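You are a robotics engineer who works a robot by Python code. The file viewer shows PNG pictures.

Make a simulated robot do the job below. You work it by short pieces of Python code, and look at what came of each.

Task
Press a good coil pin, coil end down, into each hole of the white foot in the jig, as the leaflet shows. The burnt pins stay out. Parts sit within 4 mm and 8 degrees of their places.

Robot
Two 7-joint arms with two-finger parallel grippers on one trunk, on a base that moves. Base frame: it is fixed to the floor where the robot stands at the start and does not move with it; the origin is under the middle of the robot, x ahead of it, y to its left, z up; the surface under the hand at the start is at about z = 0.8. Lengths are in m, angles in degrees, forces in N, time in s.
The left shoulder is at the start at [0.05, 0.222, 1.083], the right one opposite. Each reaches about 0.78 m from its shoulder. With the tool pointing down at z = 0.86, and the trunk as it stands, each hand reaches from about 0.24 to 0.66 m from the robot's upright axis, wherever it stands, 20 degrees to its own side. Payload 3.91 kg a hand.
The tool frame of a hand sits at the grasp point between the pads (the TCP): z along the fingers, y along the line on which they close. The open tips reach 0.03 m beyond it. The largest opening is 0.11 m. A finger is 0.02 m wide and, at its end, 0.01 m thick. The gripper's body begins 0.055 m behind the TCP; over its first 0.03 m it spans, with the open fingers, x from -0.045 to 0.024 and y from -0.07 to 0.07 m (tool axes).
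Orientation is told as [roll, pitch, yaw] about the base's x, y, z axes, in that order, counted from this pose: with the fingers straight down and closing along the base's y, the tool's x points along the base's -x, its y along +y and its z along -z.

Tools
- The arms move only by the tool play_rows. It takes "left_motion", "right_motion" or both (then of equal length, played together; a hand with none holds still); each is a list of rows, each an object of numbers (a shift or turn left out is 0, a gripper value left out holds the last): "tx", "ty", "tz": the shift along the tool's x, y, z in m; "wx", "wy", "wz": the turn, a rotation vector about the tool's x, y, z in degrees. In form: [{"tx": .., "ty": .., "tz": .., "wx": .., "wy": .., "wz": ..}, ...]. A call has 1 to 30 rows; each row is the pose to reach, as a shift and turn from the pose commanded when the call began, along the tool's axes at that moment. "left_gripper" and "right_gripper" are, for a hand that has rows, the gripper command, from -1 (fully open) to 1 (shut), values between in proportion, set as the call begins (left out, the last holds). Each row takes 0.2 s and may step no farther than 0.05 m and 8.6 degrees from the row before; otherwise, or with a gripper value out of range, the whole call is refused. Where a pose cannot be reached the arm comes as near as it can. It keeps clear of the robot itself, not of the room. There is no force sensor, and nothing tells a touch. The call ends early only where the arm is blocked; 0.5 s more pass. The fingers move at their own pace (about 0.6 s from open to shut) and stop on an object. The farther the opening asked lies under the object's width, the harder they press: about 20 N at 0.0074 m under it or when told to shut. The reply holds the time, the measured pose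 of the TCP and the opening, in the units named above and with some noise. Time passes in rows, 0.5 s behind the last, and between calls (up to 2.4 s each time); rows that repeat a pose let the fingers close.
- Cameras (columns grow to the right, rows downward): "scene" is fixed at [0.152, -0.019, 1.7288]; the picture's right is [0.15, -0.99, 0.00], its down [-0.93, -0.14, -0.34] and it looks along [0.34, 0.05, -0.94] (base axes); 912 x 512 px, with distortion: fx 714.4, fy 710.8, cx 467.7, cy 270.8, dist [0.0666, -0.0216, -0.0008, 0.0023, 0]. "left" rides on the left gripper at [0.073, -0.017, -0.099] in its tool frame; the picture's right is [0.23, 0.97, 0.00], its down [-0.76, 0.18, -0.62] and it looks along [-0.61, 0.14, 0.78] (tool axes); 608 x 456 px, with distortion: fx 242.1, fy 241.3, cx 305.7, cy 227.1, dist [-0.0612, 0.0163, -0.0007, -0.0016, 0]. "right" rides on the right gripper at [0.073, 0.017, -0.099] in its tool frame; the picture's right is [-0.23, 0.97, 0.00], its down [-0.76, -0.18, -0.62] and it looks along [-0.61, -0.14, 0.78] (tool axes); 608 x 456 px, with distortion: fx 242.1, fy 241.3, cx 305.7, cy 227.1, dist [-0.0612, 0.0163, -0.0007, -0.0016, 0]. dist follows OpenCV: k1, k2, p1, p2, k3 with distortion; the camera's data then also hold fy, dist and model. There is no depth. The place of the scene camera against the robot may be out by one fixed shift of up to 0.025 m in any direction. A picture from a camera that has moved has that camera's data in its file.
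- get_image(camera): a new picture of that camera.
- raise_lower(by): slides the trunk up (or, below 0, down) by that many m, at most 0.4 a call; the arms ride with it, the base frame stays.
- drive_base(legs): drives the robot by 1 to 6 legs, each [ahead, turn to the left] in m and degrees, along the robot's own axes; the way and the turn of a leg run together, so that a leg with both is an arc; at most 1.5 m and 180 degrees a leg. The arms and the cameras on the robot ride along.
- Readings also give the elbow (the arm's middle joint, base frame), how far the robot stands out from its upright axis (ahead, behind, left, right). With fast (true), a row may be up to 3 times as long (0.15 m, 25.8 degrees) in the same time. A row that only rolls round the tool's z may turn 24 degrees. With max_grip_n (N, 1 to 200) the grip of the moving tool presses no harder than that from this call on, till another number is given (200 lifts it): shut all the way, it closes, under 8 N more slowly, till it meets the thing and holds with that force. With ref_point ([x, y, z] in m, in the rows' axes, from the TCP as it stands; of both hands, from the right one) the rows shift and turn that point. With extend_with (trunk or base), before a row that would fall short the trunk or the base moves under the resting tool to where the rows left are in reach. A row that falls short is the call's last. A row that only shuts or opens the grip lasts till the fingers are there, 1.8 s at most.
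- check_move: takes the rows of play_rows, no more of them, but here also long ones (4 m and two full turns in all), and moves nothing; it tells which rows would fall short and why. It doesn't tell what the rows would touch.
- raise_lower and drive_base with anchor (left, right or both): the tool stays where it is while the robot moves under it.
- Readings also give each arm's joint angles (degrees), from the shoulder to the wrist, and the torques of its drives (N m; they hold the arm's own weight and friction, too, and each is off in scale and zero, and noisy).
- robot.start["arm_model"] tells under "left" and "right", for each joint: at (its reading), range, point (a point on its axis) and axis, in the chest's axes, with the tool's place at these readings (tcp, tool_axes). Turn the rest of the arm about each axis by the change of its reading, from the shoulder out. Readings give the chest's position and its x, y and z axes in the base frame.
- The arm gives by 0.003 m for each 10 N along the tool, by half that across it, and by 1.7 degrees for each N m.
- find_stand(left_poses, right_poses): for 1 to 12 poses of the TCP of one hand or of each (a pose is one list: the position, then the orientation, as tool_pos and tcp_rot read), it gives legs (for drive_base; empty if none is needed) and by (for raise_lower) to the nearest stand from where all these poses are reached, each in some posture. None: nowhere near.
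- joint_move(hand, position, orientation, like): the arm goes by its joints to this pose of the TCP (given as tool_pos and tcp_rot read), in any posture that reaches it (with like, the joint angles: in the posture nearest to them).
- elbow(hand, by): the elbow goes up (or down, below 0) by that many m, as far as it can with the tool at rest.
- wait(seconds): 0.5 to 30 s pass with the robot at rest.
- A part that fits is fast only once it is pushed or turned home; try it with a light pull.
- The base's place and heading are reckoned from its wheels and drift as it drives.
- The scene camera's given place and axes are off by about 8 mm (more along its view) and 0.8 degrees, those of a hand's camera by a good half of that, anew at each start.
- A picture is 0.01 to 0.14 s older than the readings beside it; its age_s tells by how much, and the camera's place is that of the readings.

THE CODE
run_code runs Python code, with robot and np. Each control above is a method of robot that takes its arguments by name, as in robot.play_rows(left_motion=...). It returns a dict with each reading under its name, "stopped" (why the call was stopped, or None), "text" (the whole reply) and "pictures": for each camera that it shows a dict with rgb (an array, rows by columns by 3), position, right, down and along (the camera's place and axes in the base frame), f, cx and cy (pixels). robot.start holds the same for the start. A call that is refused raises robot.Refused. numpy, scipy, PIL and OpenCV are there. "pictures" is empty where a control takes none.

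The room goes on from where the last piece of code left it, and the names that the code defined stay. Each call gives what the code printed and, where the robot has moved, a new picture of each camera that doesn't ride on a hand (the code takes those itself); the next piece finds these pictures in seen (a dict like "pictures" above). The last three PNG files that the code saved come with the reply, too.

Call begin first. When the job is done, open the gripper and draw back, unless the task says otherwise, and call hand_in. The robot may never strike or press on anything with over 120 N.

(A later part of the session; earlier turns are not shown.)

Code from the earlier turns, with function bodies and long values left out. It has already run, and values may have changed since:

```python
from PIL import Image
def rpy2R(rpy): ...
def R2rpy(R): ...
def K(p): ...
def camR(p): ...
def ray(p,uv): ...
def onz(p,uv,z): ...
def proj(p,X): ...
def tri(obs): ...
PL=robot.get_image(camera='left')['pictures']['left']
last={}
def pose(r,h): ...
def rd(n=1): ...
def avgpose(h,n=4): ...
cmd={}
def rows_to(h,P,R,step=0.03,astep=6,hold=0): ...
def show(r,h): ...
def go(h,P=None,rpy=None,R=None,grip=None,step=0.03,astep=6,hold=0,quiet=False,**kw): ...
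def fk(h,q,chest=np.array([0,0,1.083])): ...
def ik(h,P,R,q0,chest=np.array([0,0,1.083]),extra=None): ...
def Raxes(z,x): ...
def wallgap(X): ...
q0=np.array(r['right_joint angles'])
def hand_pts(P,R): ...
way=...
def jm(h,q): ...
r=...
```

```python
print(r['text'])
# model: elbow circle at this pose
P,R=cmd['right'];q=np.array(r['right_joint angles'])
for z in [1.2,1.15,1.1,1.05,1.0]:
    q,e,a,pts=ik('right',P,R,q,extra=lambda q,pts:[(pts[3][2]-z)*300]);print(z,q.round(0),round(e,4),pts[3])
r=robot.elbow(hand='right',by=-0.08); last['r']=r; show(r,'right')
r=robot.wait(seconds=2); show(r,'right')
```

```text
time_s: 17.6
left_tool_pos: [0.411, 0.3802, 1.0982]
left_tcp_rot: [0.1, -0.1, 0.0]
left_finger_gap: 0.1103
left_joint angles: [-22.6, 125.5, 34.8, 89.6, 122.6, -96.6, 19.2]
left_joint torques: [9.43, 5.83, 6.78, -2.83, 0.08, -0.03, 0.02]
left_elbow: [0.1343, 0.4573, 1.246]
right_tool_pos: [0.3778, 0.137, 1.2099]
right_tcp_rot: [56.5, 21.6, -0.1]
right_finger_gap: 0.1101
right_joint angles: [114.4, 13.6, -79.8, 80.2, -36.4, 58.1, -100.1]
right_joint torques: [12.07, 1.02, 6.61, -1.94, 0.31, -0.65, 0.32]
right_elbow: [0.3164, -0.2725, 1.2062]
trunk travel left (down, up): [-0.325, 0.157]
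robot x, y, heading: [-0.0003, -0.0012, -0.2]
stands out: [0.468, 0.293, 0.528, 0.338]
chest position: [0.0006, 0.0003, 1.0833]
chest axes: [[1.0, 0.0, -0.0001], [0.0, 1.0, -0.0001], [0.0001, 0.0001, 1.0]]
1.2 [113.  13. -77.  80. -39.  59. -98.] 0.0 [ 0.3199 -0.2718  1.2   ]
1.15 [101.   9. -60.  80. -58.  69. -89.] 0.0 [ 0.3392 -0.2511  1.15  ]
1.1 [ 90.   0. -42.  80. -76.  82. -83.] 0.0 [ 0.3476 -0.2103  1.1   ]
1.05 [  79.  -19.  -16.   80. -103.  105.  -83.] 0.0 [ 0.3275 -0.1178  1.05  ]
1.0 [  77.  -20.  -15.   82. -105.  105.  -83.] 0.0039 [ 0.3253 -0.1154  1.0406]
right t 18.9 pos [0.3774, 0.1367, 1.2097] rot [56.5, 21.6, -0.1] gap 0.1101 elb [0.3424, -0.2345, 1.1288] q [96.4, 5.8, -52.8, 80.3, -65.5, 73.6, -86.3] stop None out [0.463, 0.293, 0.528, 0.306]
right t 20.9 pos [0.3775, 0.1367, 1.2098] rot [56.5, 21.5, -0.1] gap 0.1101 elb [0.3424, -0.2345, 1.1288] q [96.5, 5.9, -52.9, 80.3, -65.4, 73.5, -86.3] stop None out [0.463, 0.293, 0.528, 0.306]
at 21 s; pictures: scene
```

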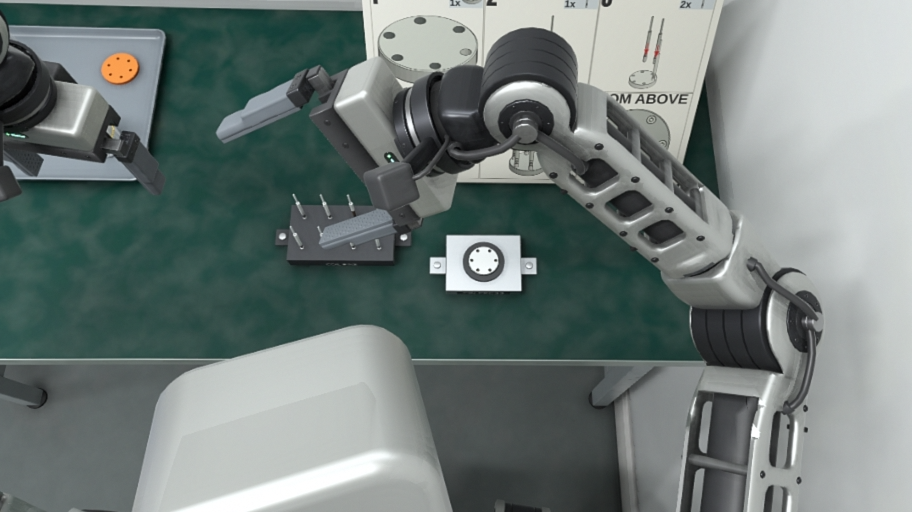

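```python
def follow(h,qs):
    for q in qs:
        P,R,pts=fk(h,q,np.array(last['r']['chest position']))
        r=go(h,P,R=R,step=0.045,astep=8,quiet=True)
        e=np.array(r[h+'_elbow']);g=wallgap(e)[0]-0.065
        print('moved',e,'plan',pts[3].round(3),'gap',round(g,3),r[h+'_joint angles'])
        if e[1]<pts[3][1]-0.006:
            r=robot.elbow(hand=h,by=float(min(-0.005,pts[3][2]-e[2]))); last['r']=r
            e=np.array(r[h+'_elbow']);print('   elbow',e,r[h+'_joint angles'])
        if g<0.025 or r['stopped']: print('STOP');return False
    return True
ok=follow('right',[way[1]+(way[2]-way[1])*s for s in np.linspace(0,1,7)[1:]])
```

```text
moved [ 0.3449 -0.2343  1.1029] plan [ 0.346 -0.246  1.117] gap 0.07 [91.5, 5.5, -49.6, 80.9, -63.5, 65.6, -82.8]
moved [ 0.3484 -0.2324  1.0756] plan [ 0.348 -0.245  1.087] gap 0.071 [85.9, 5.1, -46.2, 81.3, -61.2, 58.1, -80.3]
moved [ 0.3468 -0.2349  1.044 ] plan [ 0.347 -0.244  1.058] gap 0.069 [80.4, 4.9, -42.9, 82.2, -59.6, 49.9, -77.3]
moved [ 0.3417 -0.2348  1.0219] plan [ 0.343 -0.243  1.029] gap 0.07 [75.1, 4.6, -39.5, 82.7, -57.5, 42.4, -74.3]
moved [ 0.3342 -0.2359  0.9925] plan [ 0.336 -0.242  1.   ] gap 0.07 [69.4, 4.5, -36.1, 83.8, -55.6, 34.7, -71.3]
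moved [ 0.3233 -0.233   0.9667] plan [ 0.327 -0.242  0.973] gap 0.074 [63.9, 4.6, -32.8, 84.7, -53.6, 26.7, -67.8]
at 26 s; pictures: scene
```

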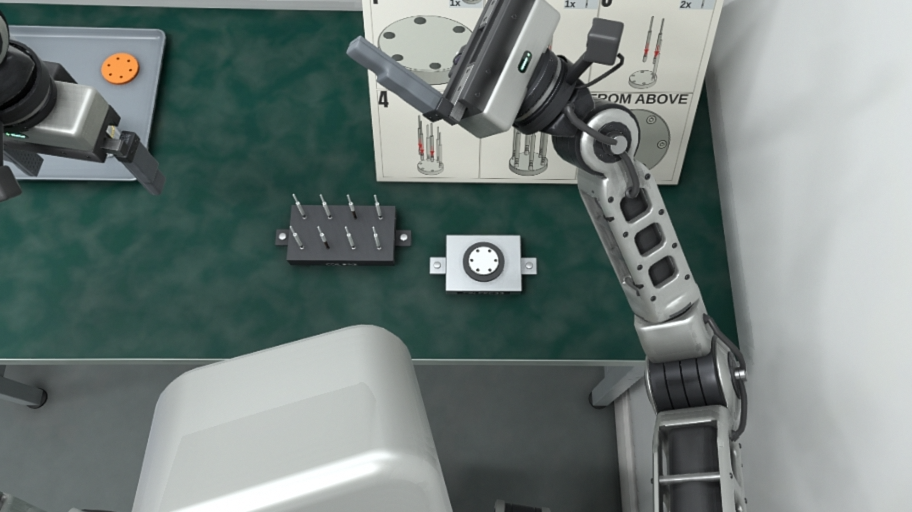

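```python
S2=seen['scene']
ok=follow('right',[way[2]+(way[3]-way[2])*s for s in np.linspace(0,1,7)[1:]])
if ok: ok=follow('right',[way[3]+(way[4]-way[3])*s for s in np.linspace(0,1,6)[1:]])
show(last['r'],'right')
```

```text
moved [ 0.311  -0.2372  0.9375] plan [ 0.312 -0.243  0.942] gap 0.072 [57.4, 4.2, -29.2, 89.3, -51.6, 21.9, -67.0]
moved [ 0.2907 -0.2374  0.9073] plan [ 0.294 -0.244  0.913] gap 0.075 [50.8, 4.5, -26.2, 94.3, -49.8, 16.1, -65.0]
moved [ 0.273  -0.2354  0.8836] plan [ 0.273 -0.245  0.886] gap 0.08 [44.2, 4.2, -22.7, 98.6, -48.0, 11.2, -63.6]
moved [ 0.2486 -0.2417  0.8592] plan [ 0.249 -0.246  0.862] gap 0.078 [38.1, 5.0, -20.1, 103.0, -46.1, 5.7, -61.2]
moved [ 0.2212 -0.2476  0.8432] plan [ 0.222 -0.247  0.841] gap 0.076 [31.8, 5.9, -17.6, 107.3, -44.2, 0.0, -59.0]
moved [ 0.195  -0.2561  0.8271] plan [ 0.193 -0.248  0.823] gap 0.072 [25.7, 7.5, -15.5, 111.8, -42.1, -6.1, -56.9]
   elbow [ 0.1968 -0.2568  0.8225] [25.7, 7.3, -15.4, 111.7, -42.3, -5.9, -56.9]
moved [ 0.1688 -0.2589  0.8119] plan [ 0.165 -0.249  0.809] gap 0.073 [19.9, 8.5, -14.3, 115.3, -41.2, -7.9, -55.8]
   elbow [ 0.1688 -0.2589  0.8119] [19.9, 8.4, -14.2, 115.2, -41.2, -7.8, -55.8]
moved [ 0.1388 -0.271   0.8038] plan [ 0.134 -0.25   0.798] gap 0.066 [13.8, 10.3, -13.3, 119.3, -39.6, -10.6, -54.5]
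   elbow [ 0.139  -0.2722  0.8003] [13.8, 10.2, -13.3, 119.2, -39.6, -10.5, -54.5]
moved [ 0.1092 -0.2755  0.7957] plan [ 0.103 -0.25   0.791] gap 0.066 [7.7, 10.8, -11.7, 122.4, -38.9, -11.3, -53.4]
   elbow [ 0.1092 -0.2755  0.7957] [7.7, 10.7, -11.7, 122.3, -38.9, -11.3, -53.5]
moved [ 0.0769 -0.2816  0.7918] plan [ 0.071 -0.251  0.787] gap 0.065 [1.5, 12.4, -10.6, 126.2, -37.5, -13.8, -52.5]
   elbow [ 0.0758 -0.2835  0.7918] [1.5, 12.3, -10.6, 126.2, -37.5, -13.8, -52.5]
moved [ 0.046  -0.2832  0.7894] plan [ 0.039 -0.251  0.787] gap 0.068 [-5.1, 12.4, -8.8, 130.0, -35.5, -14.8, -53.2]
   elbow [ 0.046  -0.2832  0.7894] [-5.1, 12.4, -8.8, 129.9, -35.6, -14.7, -53.2]
right t 37.0 pos [0.4629, -0.1953, 0.9986] rot [-112.1, 6.3, 92.8] gap 0.1101 elb [0.046, -0.2832, 0.7894] q [-5.1, 12.4, -8.8, 129.9, -35.6, -14.7, -53.2] stop None out [0.517, 0.293, 0.528, 0.338]
at 37 s; pictures: scene
```

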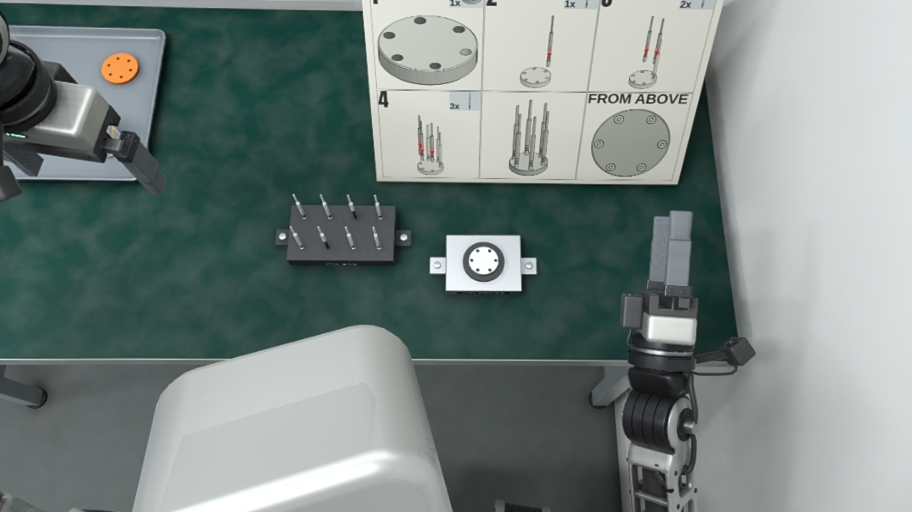

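```python
def pic(c):
    return robot.get_image(camera=c)['pictures'][c]
def save(p,name,box=None,s=2,rot=False):
    im=Image.fromarray(p['rgb'] if isinstance(p,dict) else p)
    if box is not None: im=im.crop(tuple(int(v) for v in box))
    im=im.resize((im.width*s,im.height*s),Image.BICUBIC)
    if rot: im=im.rotate(180)
    im.save(name)
S3=seen['scene']
save(S3,'scene.png',(260,170,560,310),6)
r=go('left',[0.47,0.22,1.0],rpy=[0,0,0])
L1=pic('left');R1=pic('right')
save(L1,'left.png');save(R1,'right.png')
```

```text
left t 38.9 pos [0.4707, 0.2179, 1.0009] rot [0.1, 0.0, 0.1] gap 0.1103 elb [0.2452, 0.3871, 1.2392] q [-47.4, 143.7, 48.2, 92.4, 123.3, -77.7, 39.9] stop None out [0.519, 0.293, 0.462, 0.338]
at 39 s; pictures: scene, scene.png, left.png, right.png
```

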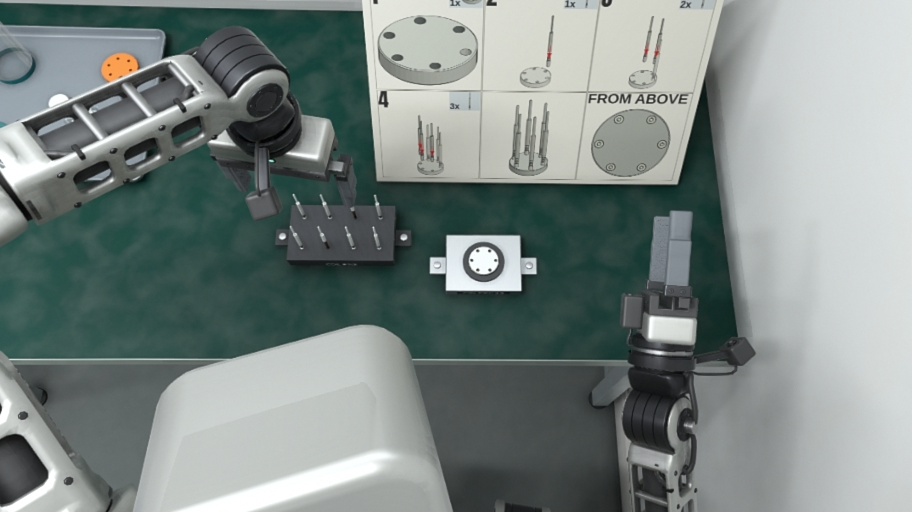

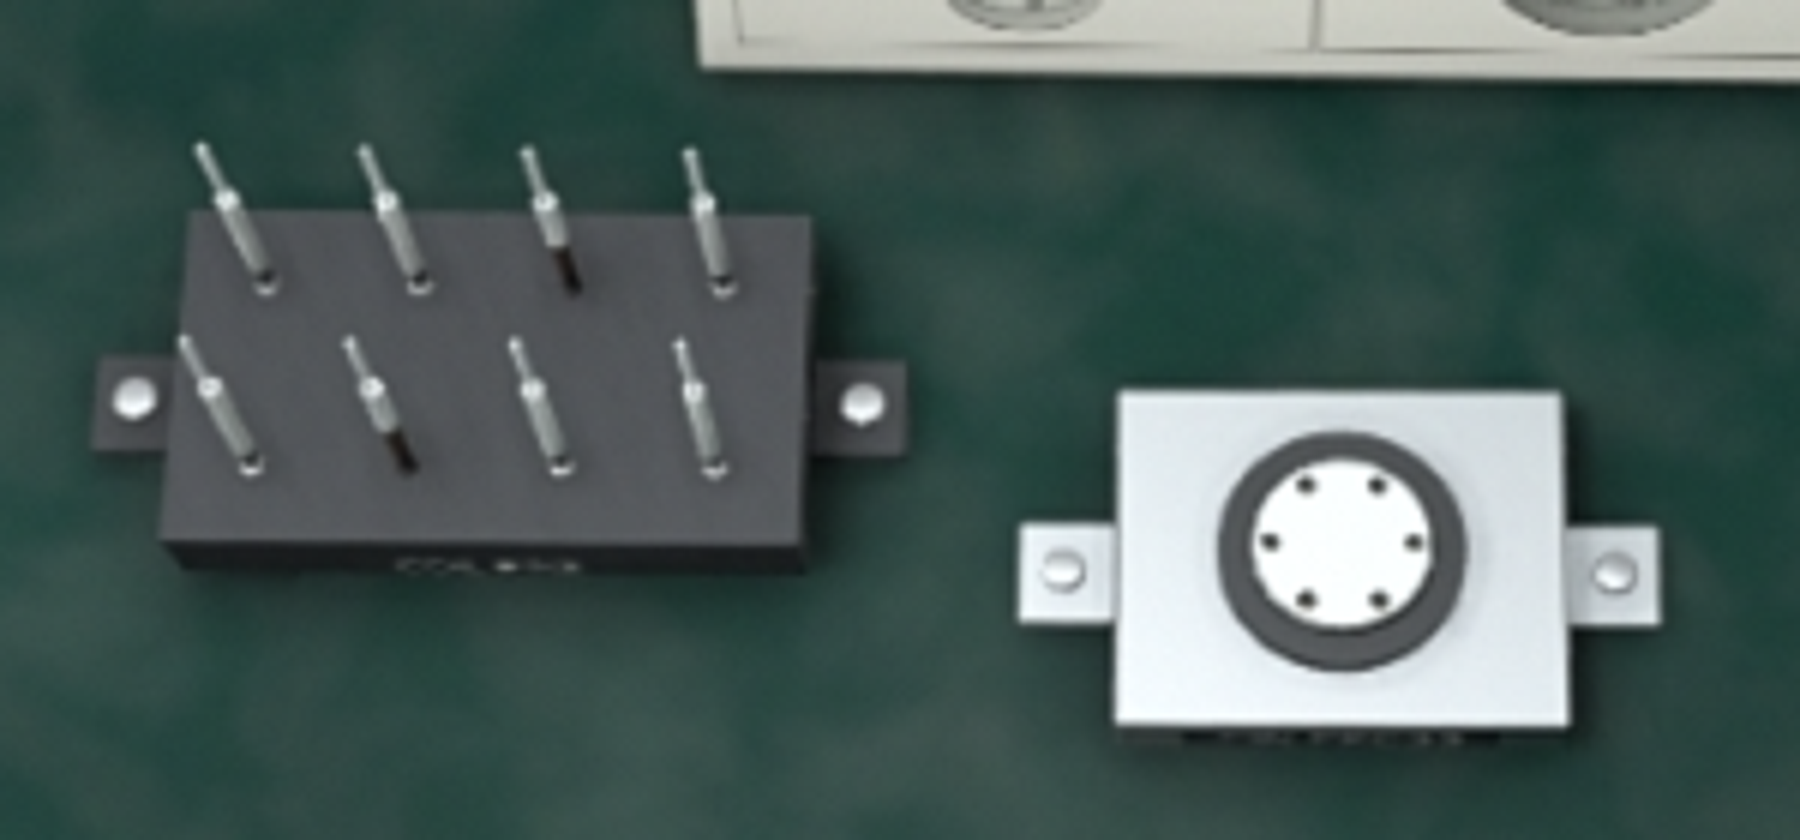

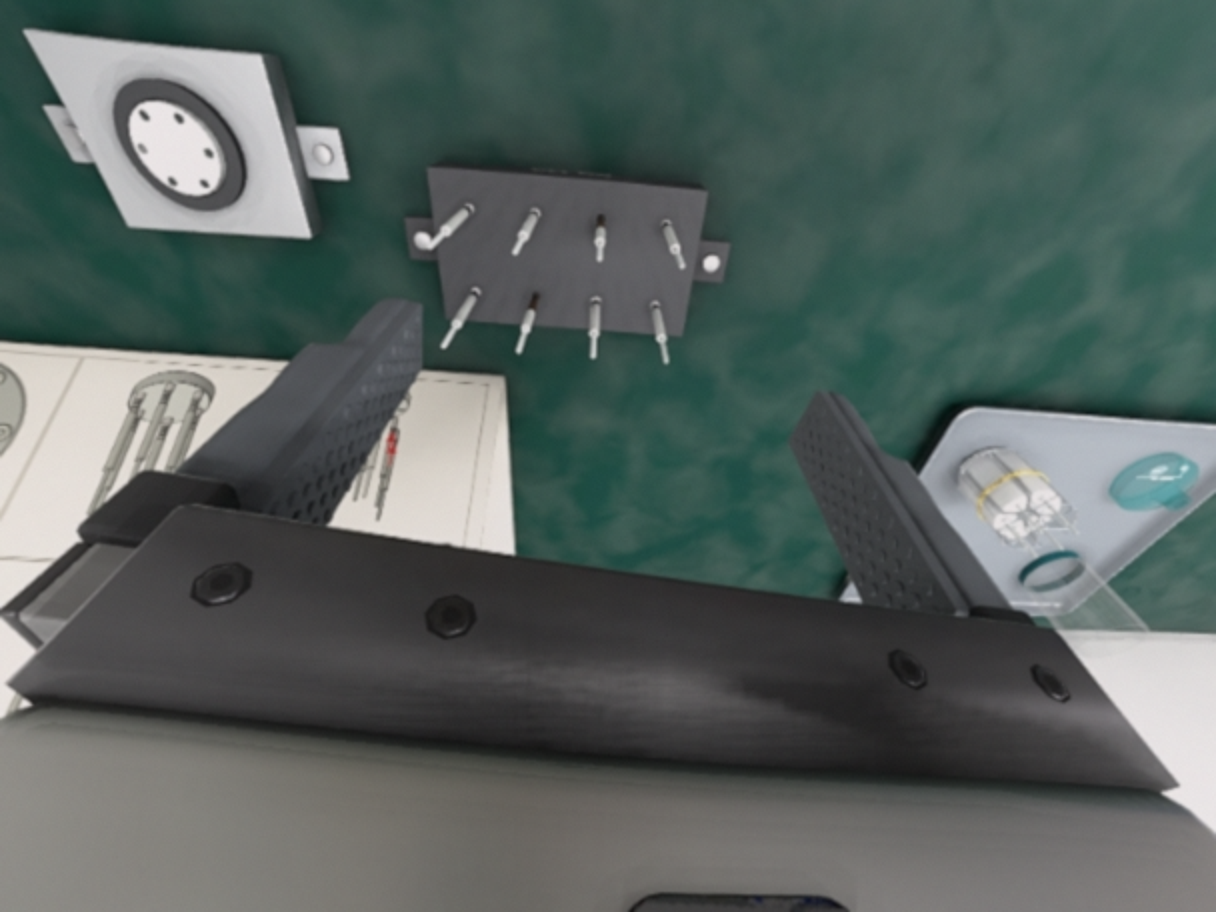

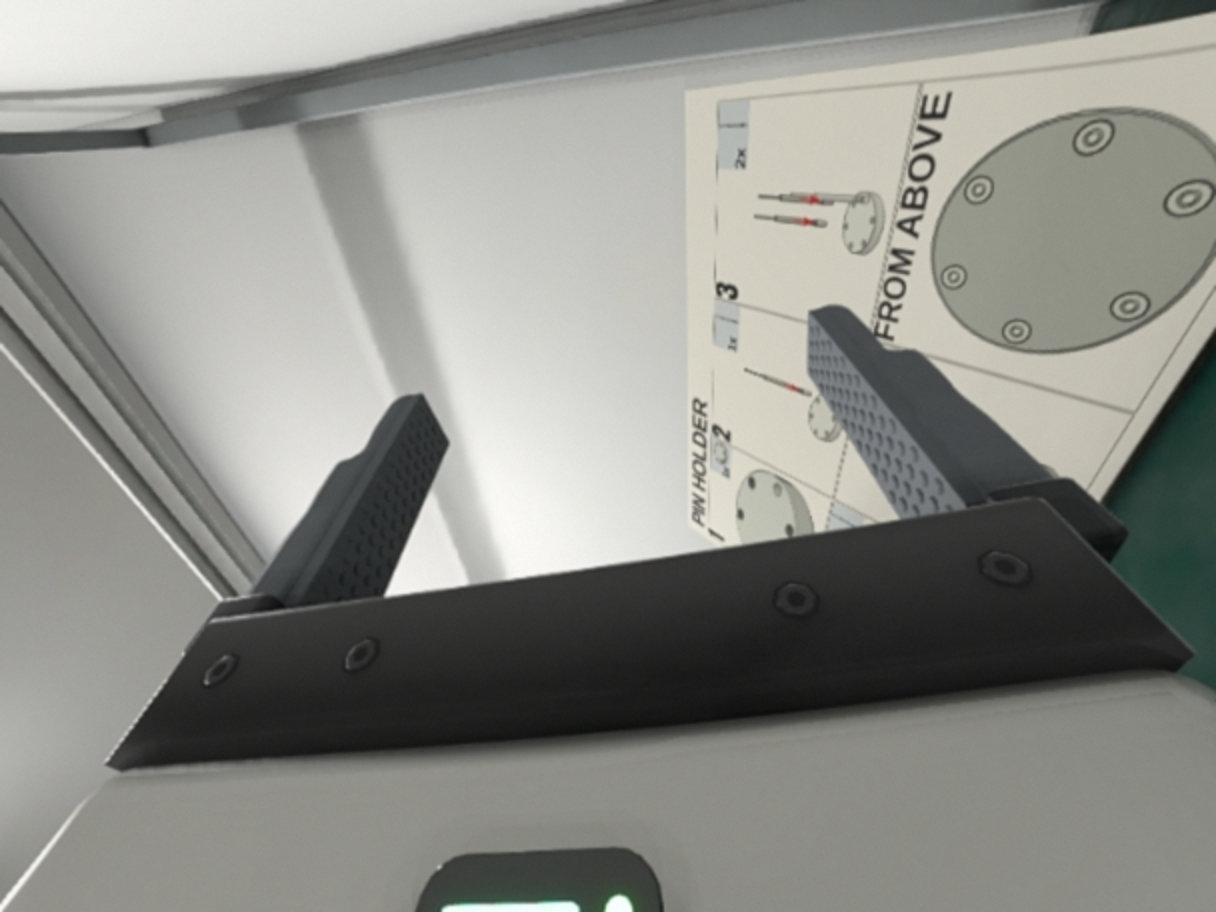

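```python
PL0=PL
tops_L1=[(683,267),(600,260),(516,253),(432,246),(666,361),(593,356),(519,351),(444,346)]
tops_S=[(184,342),(350,342),(516,343),(681,344),(201,149),(365,150),(527,152),(690,153)]
tops_L0=[(517,279),(467,275),(415,271),(363,268),(520,339),(473,335),(425,332)]
for a,b in zip(tops_L1,tops_L0):
    print(tri([(L1,(a[0]/2-.25,a[1]/2-.25)),(PL0,(b[0]/2-.25,b[1]/2-.25))]))
print('rack corner',tri([(L1,(706/2,189/2)),(PL0,(557/2,224/2))]),tri([(L1,(427/2,167/2)),(PL0,(370/2,212/2))]))
print('foot',tri([(L1,(176/2,149/2)),(PL0,(205/2,202/2))]))
for P,yaw in [([0.467,0.003,0.91],y) for y in (-90,-60,-30,0,30,60,90)]:
    rows=rows_to('left',P,rpy2R([0,0,yaw]),0.04,8)
    print(yaw,robot.check_move(left_motion=rows)['text'])
```

```text
[0.4494 0.2429 0.9003]
[0.456  0.2096 0.8949]
[0.4617 0.175  0.8928]
[0.4671 0.1404 0.8919]
[0.4928 0.2494 0.8981]
[0.4986 0.216  0.8963]
[0.5036 0.1822 0.8966]
rack corner [0.4295 0.2593 0.8202] [0.455  0.1132 0.8076]
foot [ 0.4723 -0.0119  0.8148]
-90 left hand would fall short: row 5, 6, 7, 8, 9, 10, 11, 12 (row 5: joint 1, 2 at its end (1 is at the shoulder); short by 0.017 m and 6.0 degrees; another posture of the arm reaches the last pose; with extend_with the robot looks for a place from which the rows are in reach)
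-60 left hand would fall short: row 3, 4, 5, 6, 7, 8 (row 3: joint 1, 2 at its end (1 is at the shoulder); short by 0.004 m and 1.0 degrees; another posture of the arm reaches the last pose; with extend_with the robot looks for a place from which the rows are in reach)
-30 left hand would fall short: row 3, 4, 5, 6 (row 3: joint 1, 2 at its end (1 is at the shoulder); short by 0.035 m and 4.0 degrees; another posture of the arm reaches the last pose; with extend_with the robot looks for a place from which the rows are in reach)
0 left hand would fall short: row 3, 4, 5, 6 (row 3: joint 1, 2 at its end (1 is at the shoulder); short by 0.035 m and 0.0 degrees; another posture of the arm reaches the last pose; with extend_with the robot looks for a place from which the rows are in reach)
30 left hand would fall short: row 3, 4, 5, 6 (row 3: joint 1, 2 at its end (1 is at the shoulder); short by 0.035 m and 4.0 degrees; another posture of the arm reaches the last pose; with extend_with the robot looks for a place from which the rows are in reach)
60 left hand would fall short: row 3, 4, 5, 6, 7, 8 (row 3: joint 1, 2 at its end (1 is at the shoulder); short by 0.004 m and 1.0 degrees; another posture of the arm reaches the last pose; with extend_with the robot looks for a place from which the rows are in reach)
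90 left hand would fall short: row 5, 6, 7, 8, 9, 10, 11, 12 (row 5: joint 1, 2 at its end (1 is at the shoulder); short by 0.017 m and 6.0 degrees; another posture of the arm reaches the last pose; with extend_with the robot looks for a place from which the rows are in reach)
at 39 s; pictures: scene
```

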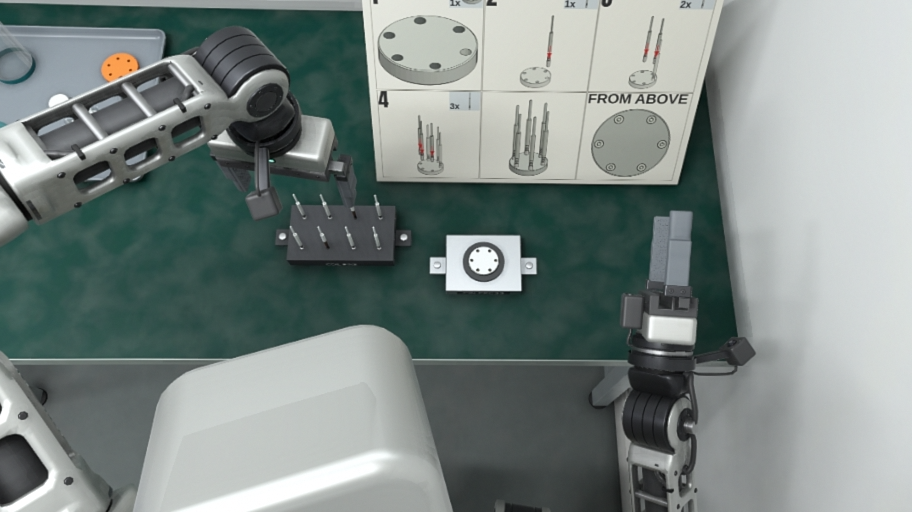

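```python
qL=np.array(last['r']['left_joint angles'])
for P in ([0.47,0.0,0.92],[0.47,0.24,0.92],[0.41,0.36,1.10]):
  for qs in ([100,20,70,80,60,90,90],[100,20,-70,80,-60,90,-90],[100,20,-70,80,120,-90,90],[100,20,70,80,-120,-90,-90]):
    q,e,a,pts=ik('left',np.array(P),rpy2R([0,0,0]),np.array(qs,float))
    print(P,q.round(0),round(e,4),round(a,2),'elbow',pts[3])
print(fk('left',[0,0,0,2,0,0,0])[1])
```

```text
[0.47, 0.0, 0.92] [ 98. -20. 144.  17.  53. 104. 169.] 0.0817 32.88 elbow [0.3334 0.1314 1.1042]
[0.47, 0.0, 0.92] [  95.   11.  -92.   79.  -85.   90. -112.] 0.0 0.0 elbow [0.3447 0.26   1.1095]
[0.47, 0.0, 0.92] [ 95.  11. -92.  80.  95. -90.  68.] 0.0 0.0 elbow [0.3447 0.2601 1.1095]
[0.47, 0.0, 0.92] [  94.  -20.  144.    5. -131. -109.   19.] 0.0675 22.7 elbow [0.3342 0.1314 1.0843]
[0.47, 0.24, 0.92] [127. -20. 144.  89.  51.  67. 139.] 0.0212 7.72 elbow [0.285  0.1314 1.2428]
[0.47, 0.24, 0.92] [  92.   50.  -88.   96.  -88.   93. -133.] 0.0 0.0 elbow [0.2584 0.4355 1.092 ]
[0.47, 0.24, 0.92] [ 92.  50. -88.  96.  92. -93.  47.] 0.0 0.0 elbow [0.2584 0.4355 1.092 ]
[0.47, 0.24, 0.92] [ 128.  -20.  144.   89. -129.  -67.  -41.] 0.0212 7.72 elbow [0.2849 0.1314 1.2429]
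[0.41, 0.36, 1.1] [144. -20. 123.  91.  41.  84. 126.] 0.0 0.0 elbow [0.2283 0.1362 1.3062]
[0.41, 0.36, 1.1] [ 129.   63. -102.   91.  -71.  112. -150.] 0.0 0.0 elbow [0.1724 0.4778 1.1761]
[0.41, 0.36, 1.1] [ 129.   63. -102.   91.  109. -112.   30.] 0.0 0.0 elbow [0.1723 0.4778 1.1762]
[0.41, 0.36, 1.1] [ 144.  -20.  123.   91. -139.  -84.  -54.] 0.0 0.0 elbow [0.2283 0.1362 1.3062]
[[-0.9994 -0.0001  0.0348]
 [-0.0001  1.     -0.0001]
 [-0.0348 -0.0001 -0.9994]]
at 39 s; pictures: none, as the robot has not moved
```

```python
Pf=np.array([0.40,0.42,1.06])
qa,_,_,_=ik('left',Pf,rpy2R([0,0,0]),np.array([-22.6,125.4,34.8,89.3,122.6,-96.8,19.0]))
qb,_,_,_=ik('left',Pf,rpy2R([0,0,0]),np.array([120,63,-102,91,109,-105,30.]))
print(qa,qb)
for s in np.linspace(0,1,9):
    q=qa+(qb-qa)*s;P,R,pts=fk('left',q);H=hand_pts(P,R);print(q.round(0),P,R[:,2].round(2),pts[3],H[:,2].min().round(3))
```

```text
[-21.3088 117.8973  30.6872  92.0966 116.1869 -95.2589  15.7873] [ 124.6086   71.8959 -101.4463   92.1212  101.7325 -111.0368   21.3324]
[-21. 118.  31.  92. 116. -95.  16.] [0.4  0.42 1.06] [-0. -0. -1.] [0.1199 0.4805 1.2148] 1.03
[ -3. 112.  14.  92. 114. -97.  16.] [0.3646 0.4722 1.0625] [ 0.03 -0.03 -1.  ] [0.0756 0.4961 1.1985] 1.03
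[ 15. 106.  -2.  92. 113. -99.  17.] [0.3377 0.5009 1.0468] [ 0.05 -0.1  -0.99] [0.0475 0.508  1.1685] 1.009
[  33.  101.  -19.   92.  111. -101.   18.] [0.3275 0.507  1.0228] [ 0.06 -0.19 -0.98] [0.0391 0.5159 1.1339] 0.98
[  52.   95.  -35.   92.  109. -103.   19.] [0.3342 0.495  1.0025] [ 0.05 -0.25 -0.97] [0.0493 0.5197 1.1043] 0.955
[  70.   89.  -52.   92.  107. -105.   19.] [0.3522 0.4723 0.9943] [ 0.02 -0.28 -0.96] [0.0733 0.5196 1.0876] 0.946
[  88.   83.  -68.   92.  105. -107.   20.] [0.3735 0.4472 1.0018] [-0.   -0.25 -0.97] [0.103  0.5157 1.0886] 0.956
[ 106.   78.  -85.   92.  104. -109.   21.] [0.3911 0.4278 1.0244] [-0.01 -0.15 -0.99] [0.1294 0.5087 1.1081] 0.984
[ 125.   72. -101.   92.  102. -111.   21.] [0.4  0.42 1.06] [-0. -0. -1.] [0.1438 0.499  1.1429] 1.03
at 39 s; pictures: none, as the robot has not moved
```

```python
r=go('left',[0.44,0.26,1.06]);r=go('left',[0.39,0.42,1.07])
qb,_,_,_=ik('left',np.array([0.39,0.42,1.07]),rpy2R([0,0,0]),qb)
r=jm('left',qb)
print(r['text'])
```

```text
left t 39.9 pos [0.4405, 0.2593, 1.0604] rot [0.0, -0.1, 0.0] gap 0.1103 elb [0.1937, 0.4173, 1.2518] q [-37.4, 136.2, 47.6, 94.9, 124.9, -86.8, 36.3] stop None out [0.517, 0.293, 0.492, 0.338]
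left t 41.6 pos [0.3922, 0.4176, 1.0692] rot [0.0, -0.1, 0.0] gap 0.1103 elb [0.1201, 0.4898, 1.193] q [-25.0, 113.3, 40.4, 93.4, 112.3, -101.2, 18.5] stop None out [0.517, 0.293, 0.556, 0.338]
left t 47.1 pos [0.391, 0.4215, 1.0703] rot [-0.3, 0.1, 0.1] gap 0.1103 elb [0.1312, 0.4988, 1.1524] q [132.6, 72.0, -108.9, 92.6, 104.3, -111.2, 21.3] stop None out [0.517, 0.293, 0.56, 0.34]
time_s: 47.1
left_tool_pos: [0.391, 0.4215, 1.0703]
left_tcp_rot: [-0.3, 0.1, 0.1]
left_finger_gap: 0.1103
left_joint angles: [132.6, 72.0, -108.9, 92.6, 104.3, -111.2, 21.3]
left_joint torques: [8.57, -4.6, 7.73, -1.08, 0.08, -0.02, 0.02]
left_elbow: [0.1312, 0.4988, 1.1524]
right_tool_pos: [0.4629, -0.1952, 0.9987]
right_tcp_rot: [-112.1, 6.3, 92.8]
right_finger_gap: 0.1101
right_joint angles: [-4.9, 12.6, -8.9, 130.0, -35.8, -15.0, -52.9]
right_joint torques: [4.8, 0.41, 1.53, 5.05, -0.19, 0.81, 0.27]
right_elbow: [0.0461, -0.2834, 0.7911]
trunk travel left (down, up): [-0.325, 0.157]
robot x, y, heading: [-0.0003, -0.0012, -0.2]
stands out: [0.517, 0.293, 0.56, 0.34]
chest position: [-0.0008, -0.0001, 1.0815]
chest axes: [[1.0, 0.0, -0.0001], [0.0, 1.0, -0.0001], [0.0001, 0.0001, 1.0]]
at 47 s; pictures: scene
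```

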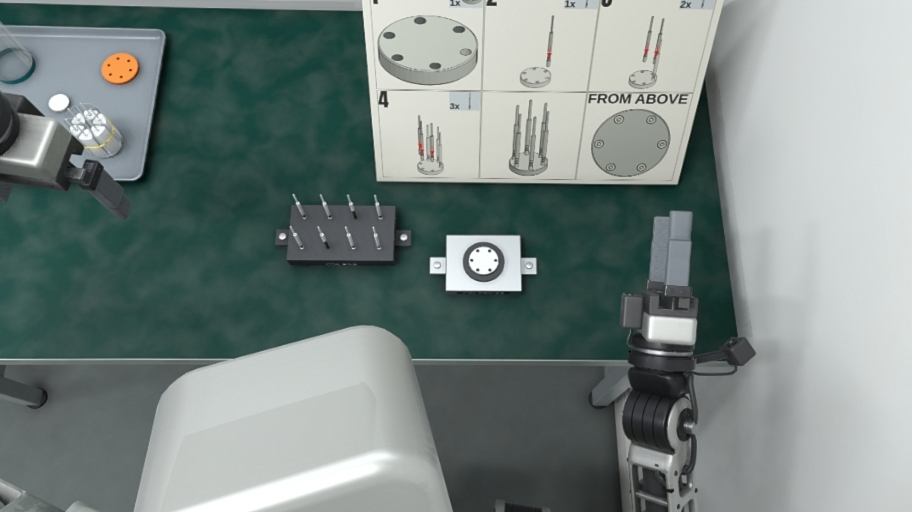

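```python
views=[]
def snap(c='left',n=1,tag=''):
    ps=[pic(c) for i in range(n)]
    p=dict(ps[-1]);p['img']=np.mean([x['rgb'].astype(np.float32) for x in ps],0)
    p['rgb']=np.clip(p['img']+.5,0,255).astype(np.uint8);p['cam']=c;p['tag']=tag
    p['position']=np.mean([x['position'] for x in ps],0)
    p['cmd']=cmd[c] if c in cmd else None
    p['read']=last['r']
    views.append(p);return p
r=go('left',[0.47,0.2,0.96],rpy=[0,0,0],hold=2)
A=snap(n=3,tag='rack')
r=go('left',[0.47,0.0,0.96],hold=2)
r=go('left',[0.47,-0.01,0.90],hold=2)
B=snap(n=3,tag='foot')
save(A,'a.png',(170,50,430,250),5);save(B,'b.png',(170,50,430,250),5);save(B,'c.png')
```

```text
left t 49.4 pos [0.4702, 0.1986, 0.9607] rot [-0.3, 0.2, 0.2] gap 0.1103 elb [0.2685, 0.4057, 1.1701] q [113.7, 41.3, -110.5, 94.5, 107.6, -84.5, 49.3] stop None out [0.519, 0.293, 0.476, 0.339]
left t 51.5 pos [0.4695, 0.0009, 0.9619] rot [0.1, 0.1, 0.2] gap 0.1103 elb [0.3322, 0.2513, 1.1824] q [110.1, 9.4, -105.6, 78.2, 112.1, -83.0, 64.8] stop None out [0.516, 0.293, 0.318, 0.339]
left t 52.5 pos [0.4703, -0.0111, 0.8998] rot [0.1, 0.1, 0.2] gap 0.1103 elb [0.3394, 0.2389, 1.1471] q [104.5, 6.8, -109.3, 77.8, 108.3, -76.7, 66.4] stop None out [0.516, 0.293, 0.306, 0.339]
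at 53 s; pictures: scene, a.png, b.png, c.png
```

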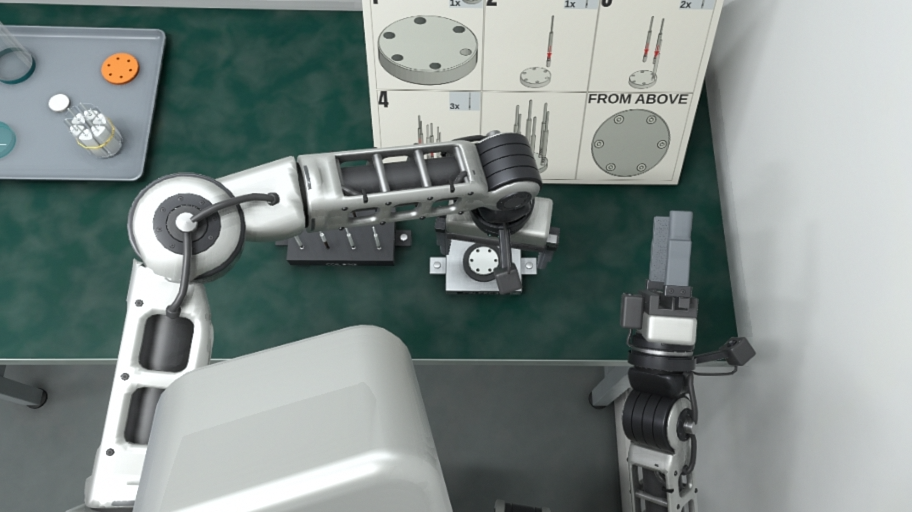

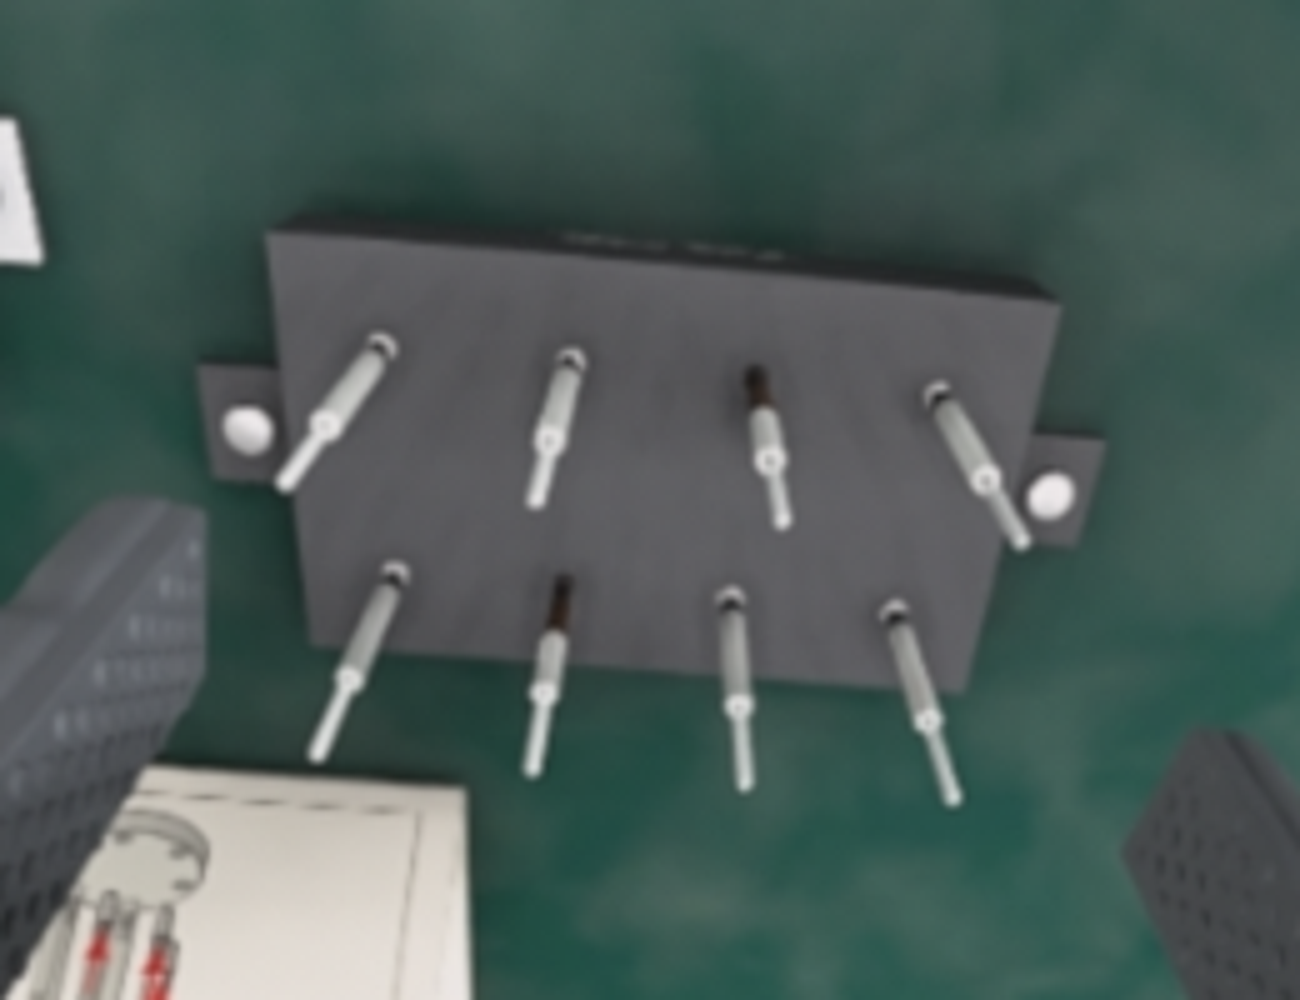

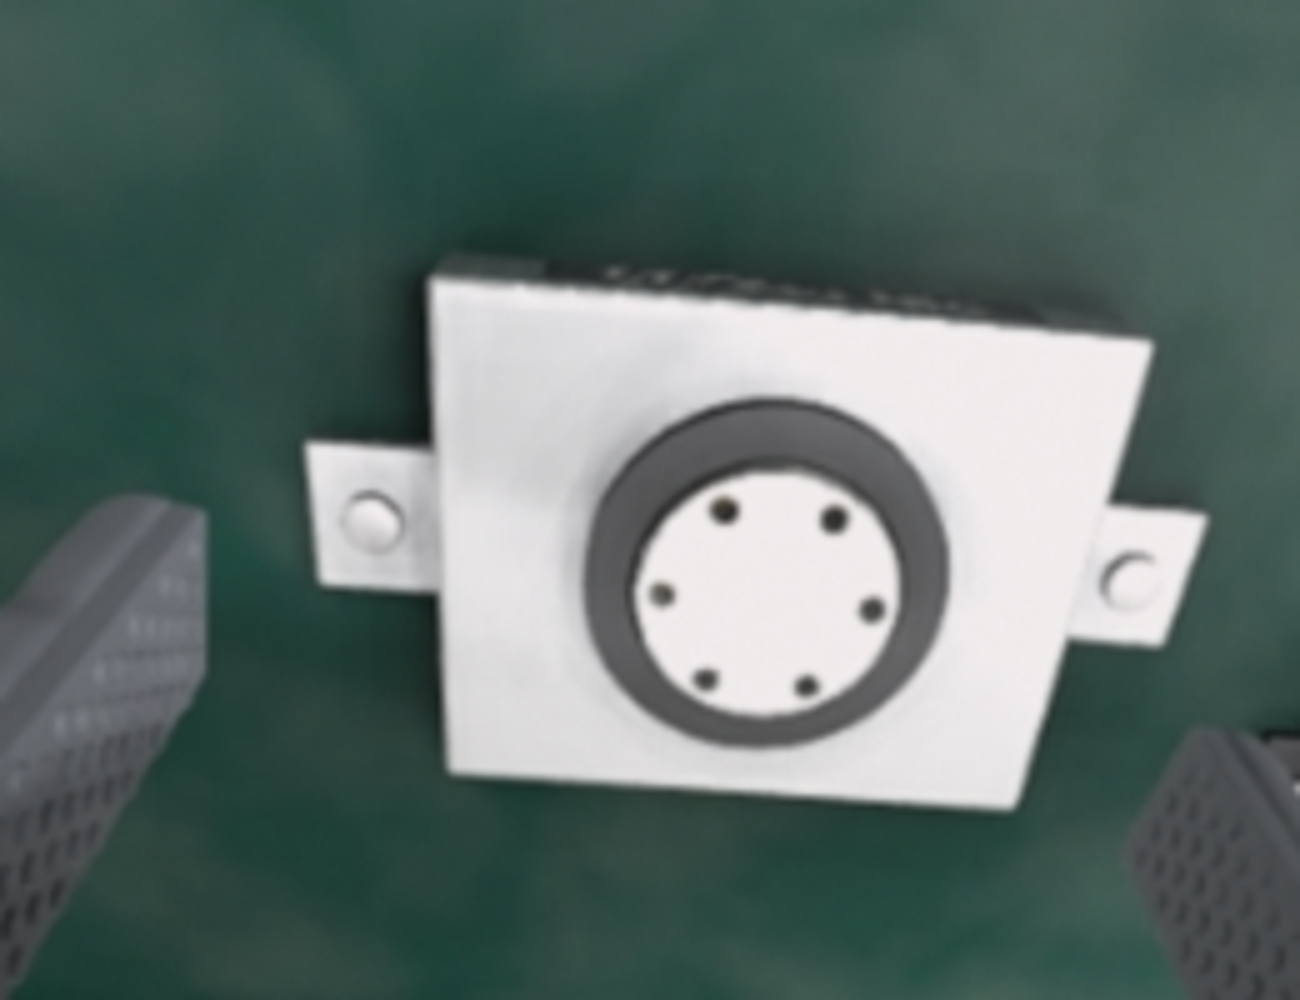

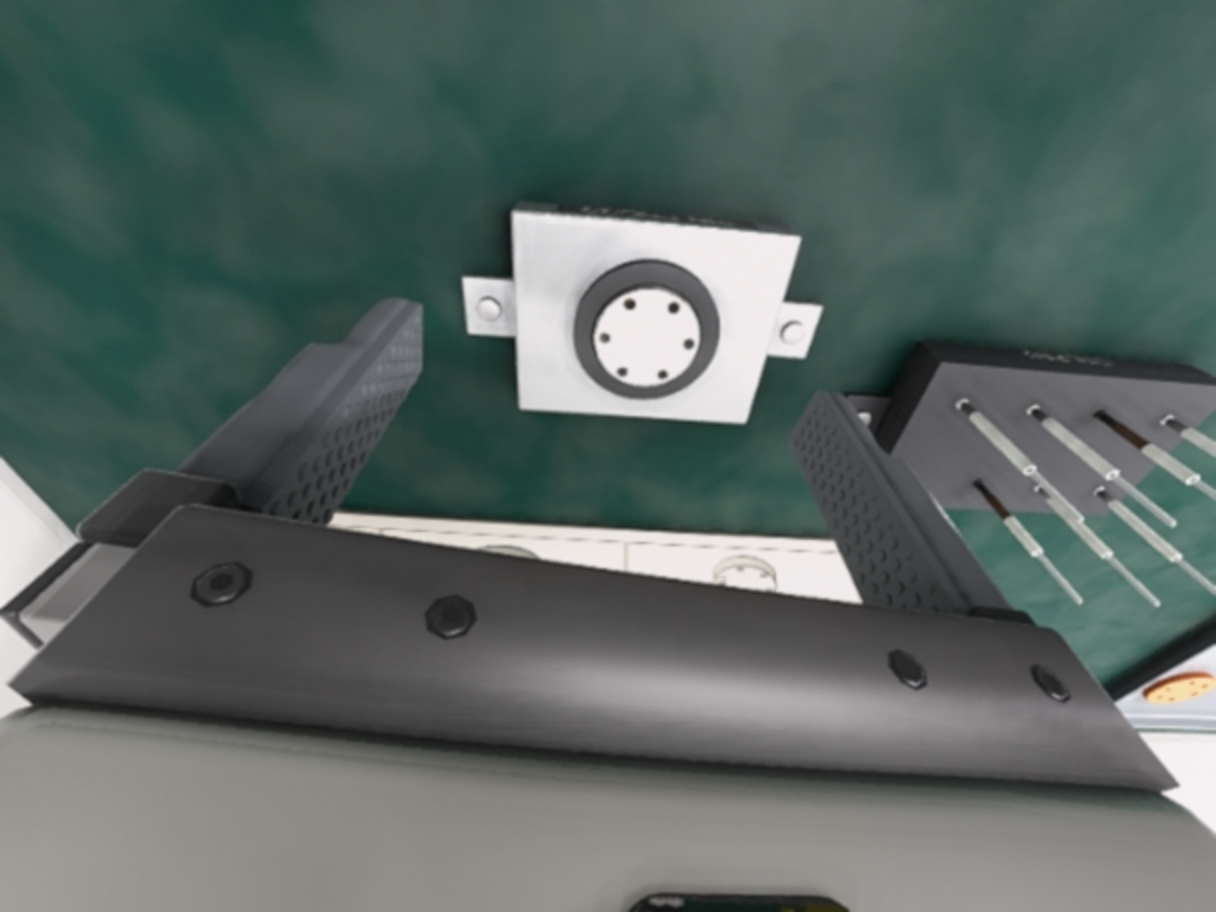

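```python
poses=[([0.47,-0.01,0.88],[0,0,0]),([0.43,0.02,0.90],[0,0,0]),([0.51,0.01,0.90],[0,0,0]),([0.47,-0.01,0.90],[0,0,40]),([0.47,-0.0,0.90],[0,0,80]),([0.47,-0.01,0.96],[0,0,30]),([0.47,-0.01,0.90],[0,0,-40]),([0.47,-0.01,0.90],[0,0,-80]),([0.47,-0.01,0.90],[0,0,-120]),([0.47,-0.01,0.97],[0,0,-50]),([0.45,-0.01,0.90],[0,-20,0]),([0.47,0.01,0.91],[-15,0,0]),([0.47,-0.01,0.92],[0,0,9])]
for P,o in poses:
    rows=rows_to('left',P,rpy2R(o))
    c=robot.check_move(left_motion=rows)['text']
    if 'short' in c and 'would fall short' in c: print('skip',P,o,c);continue
    r=go('left',P,rpy=o,hold=3)
    snap(n=2,tag='foot')
ims=[v['rgb'][20:280,150:460] for v in views if v['tag']=='foot']
while len(ims)%5: ims.append(ims[0]*0)
Image.fromarray(np.vstack([np.hstack(ims[i:i+5]) for i in range(0,len(ims),5)])).save('m.png')
```

```text
left t 53.4 pos [0.4695, -0.0115, 0.8802] rot [0.1, 0.1, 0.2] gap 0.1103 elb [0.3382, 0.2385, 1.1393] q [102.4, 6.6, -110.2, 77.8, 106.7, -75.0, 66.8] stop None out [0.517, 0.293, 0.305, 0.339]
left t 54.5 pos [0.4292, 0.0199, 0.9016] rot [0.1, 0.1, 0.2] gap 0.1103 elb [0.3311, 0.2795, 1.1666] q [107.7, 14.6, -110.6, 93.3, 107.0, -73.9, 73.2] stop None out [0.516, 0.293, 0.343, 0.338]
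left t 55.8 pos [0.5103, 0.0075, 0.9022] rot [0.1, 0.2, 0.2] gap 0.1103 elb [0.3421, 0.237, 1.1458] q [103.0, 6.6, -110.0, 68.5, 109.2, -78.4, 57.7] stop None out [0.556, 0.293, 0.308, 0.339]
left t 57.9 pos [0.4696, -0.0101, 0.9021] rot [0.1, -0.2, 40.0] gap 0.1103 elb [0.3358, 0.2341, 1.1618] q [107.2, 6.0, -112.9, 77.9, 111.9, -74.3, 105.4] stop None out [0.524, 0.293, 0.302, 0.34]
left t 60.0 pos [0.4703, 0.0018, 0.9003] rot [0.3, -0.1, 80.0] gap 0.1103 elb [0.3338, 0.2354, 1.1783] q [110.1, 6.3, -117.8, 79.4, 115.9, -70.6, 143.6] stop None out [0.541, 0.293, 0.306, 0.337]
left t 62.5 pos [0.47, -0.0105, 0.9592] rot [0.0, 0.0, 30.0] gap 0.1103 elb [0.3303, 0.241, 1.1858] q [111.3, 6.9, -107.9, 76.4, 114.4, -81.2, 94.3] stop None out [0.519, 0.293, 0.306, 0.339]
left t 65.6 pos [0.4695, -0.0096, 0.9001] rot [0.0, 0.2, -40.1] gap 0.1103 elb [0.3423, 0.2451, 1.1387] q [101.8, 7.9, -105.4, 78.1, 104.6, -79.3, 27.1] stop None out [0.524, 0.293, 0.31, 0.339]
left t 67.7 pos [0.4697, -0.0091, 0.9004] rot [-0.2, 0.0, -80.0] gap 0.1103 elb [0.345, 0.2466, 1.1289] q [99.4, 8.5, -102.3, 78.1, 101.6, -81.4, -12.4] stop None out [0.541, 0.293, 0.311, 0.337]
left t 69.8 pos [0.4705, -0.0093, 0.8999] rot [-0.2, -0.1, -119.9] gap 0.1103 elb [0.343, 0.2473, 1.1228] q [98.3, 8.6, -100.9, 77.8, 100.4, -82.6, -52.2] stop None out [0.537, 0.293, 0.311, 0.337]
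left t 72.9 pos [0.47, -0.0087, 0.971] rot [0.2, 0.0, -50.1] gap 0.1103 elb [0.3354, 0.2428, 1.1734] q [108.2, 8.1, -101.3, 76.2, 109.4, -86.3, 15.5] stop None out [0.531, 0.293, 0.309, 0.338]
left t 75.4 pos [0.4504, -0.0106, 0.901] rot [-0.1, -19.8, 0.2] gap 0.1103 elb [0.3288, 0.2536, 1.1823] q [111.3, 9.6, -114.0, 99.9, 87.2, -66.3, 90.7] stop None out [0.517, 0.293, 0.311, 0.339]
left t 77.1 pos [0.4701, 0.011, 0.9107] rot [-15.0, 0.1, 0.1] gap 0.1103 elb [0.3282, 0.3095, 1.1407] q [102.4, 20.4, -105.1, 87.5, 109.2, -66.6, 62.6] stop None out [0.517, 0.293, 0.374, 0.339]
left t 78.4 pos [0.4692, -0.0102, 0.921] rot [0.0, -0.3, 9.2] gap 0.1103 elb [0.3351, 0.2412, 1.161] q [106.8, 7.3, -108.3, 78.4, 109.6, -78.2, 75.5] stop None out [0.516, 0.293, 0.308, 0.339]
at 78 s; pictures: scene, m.png
```

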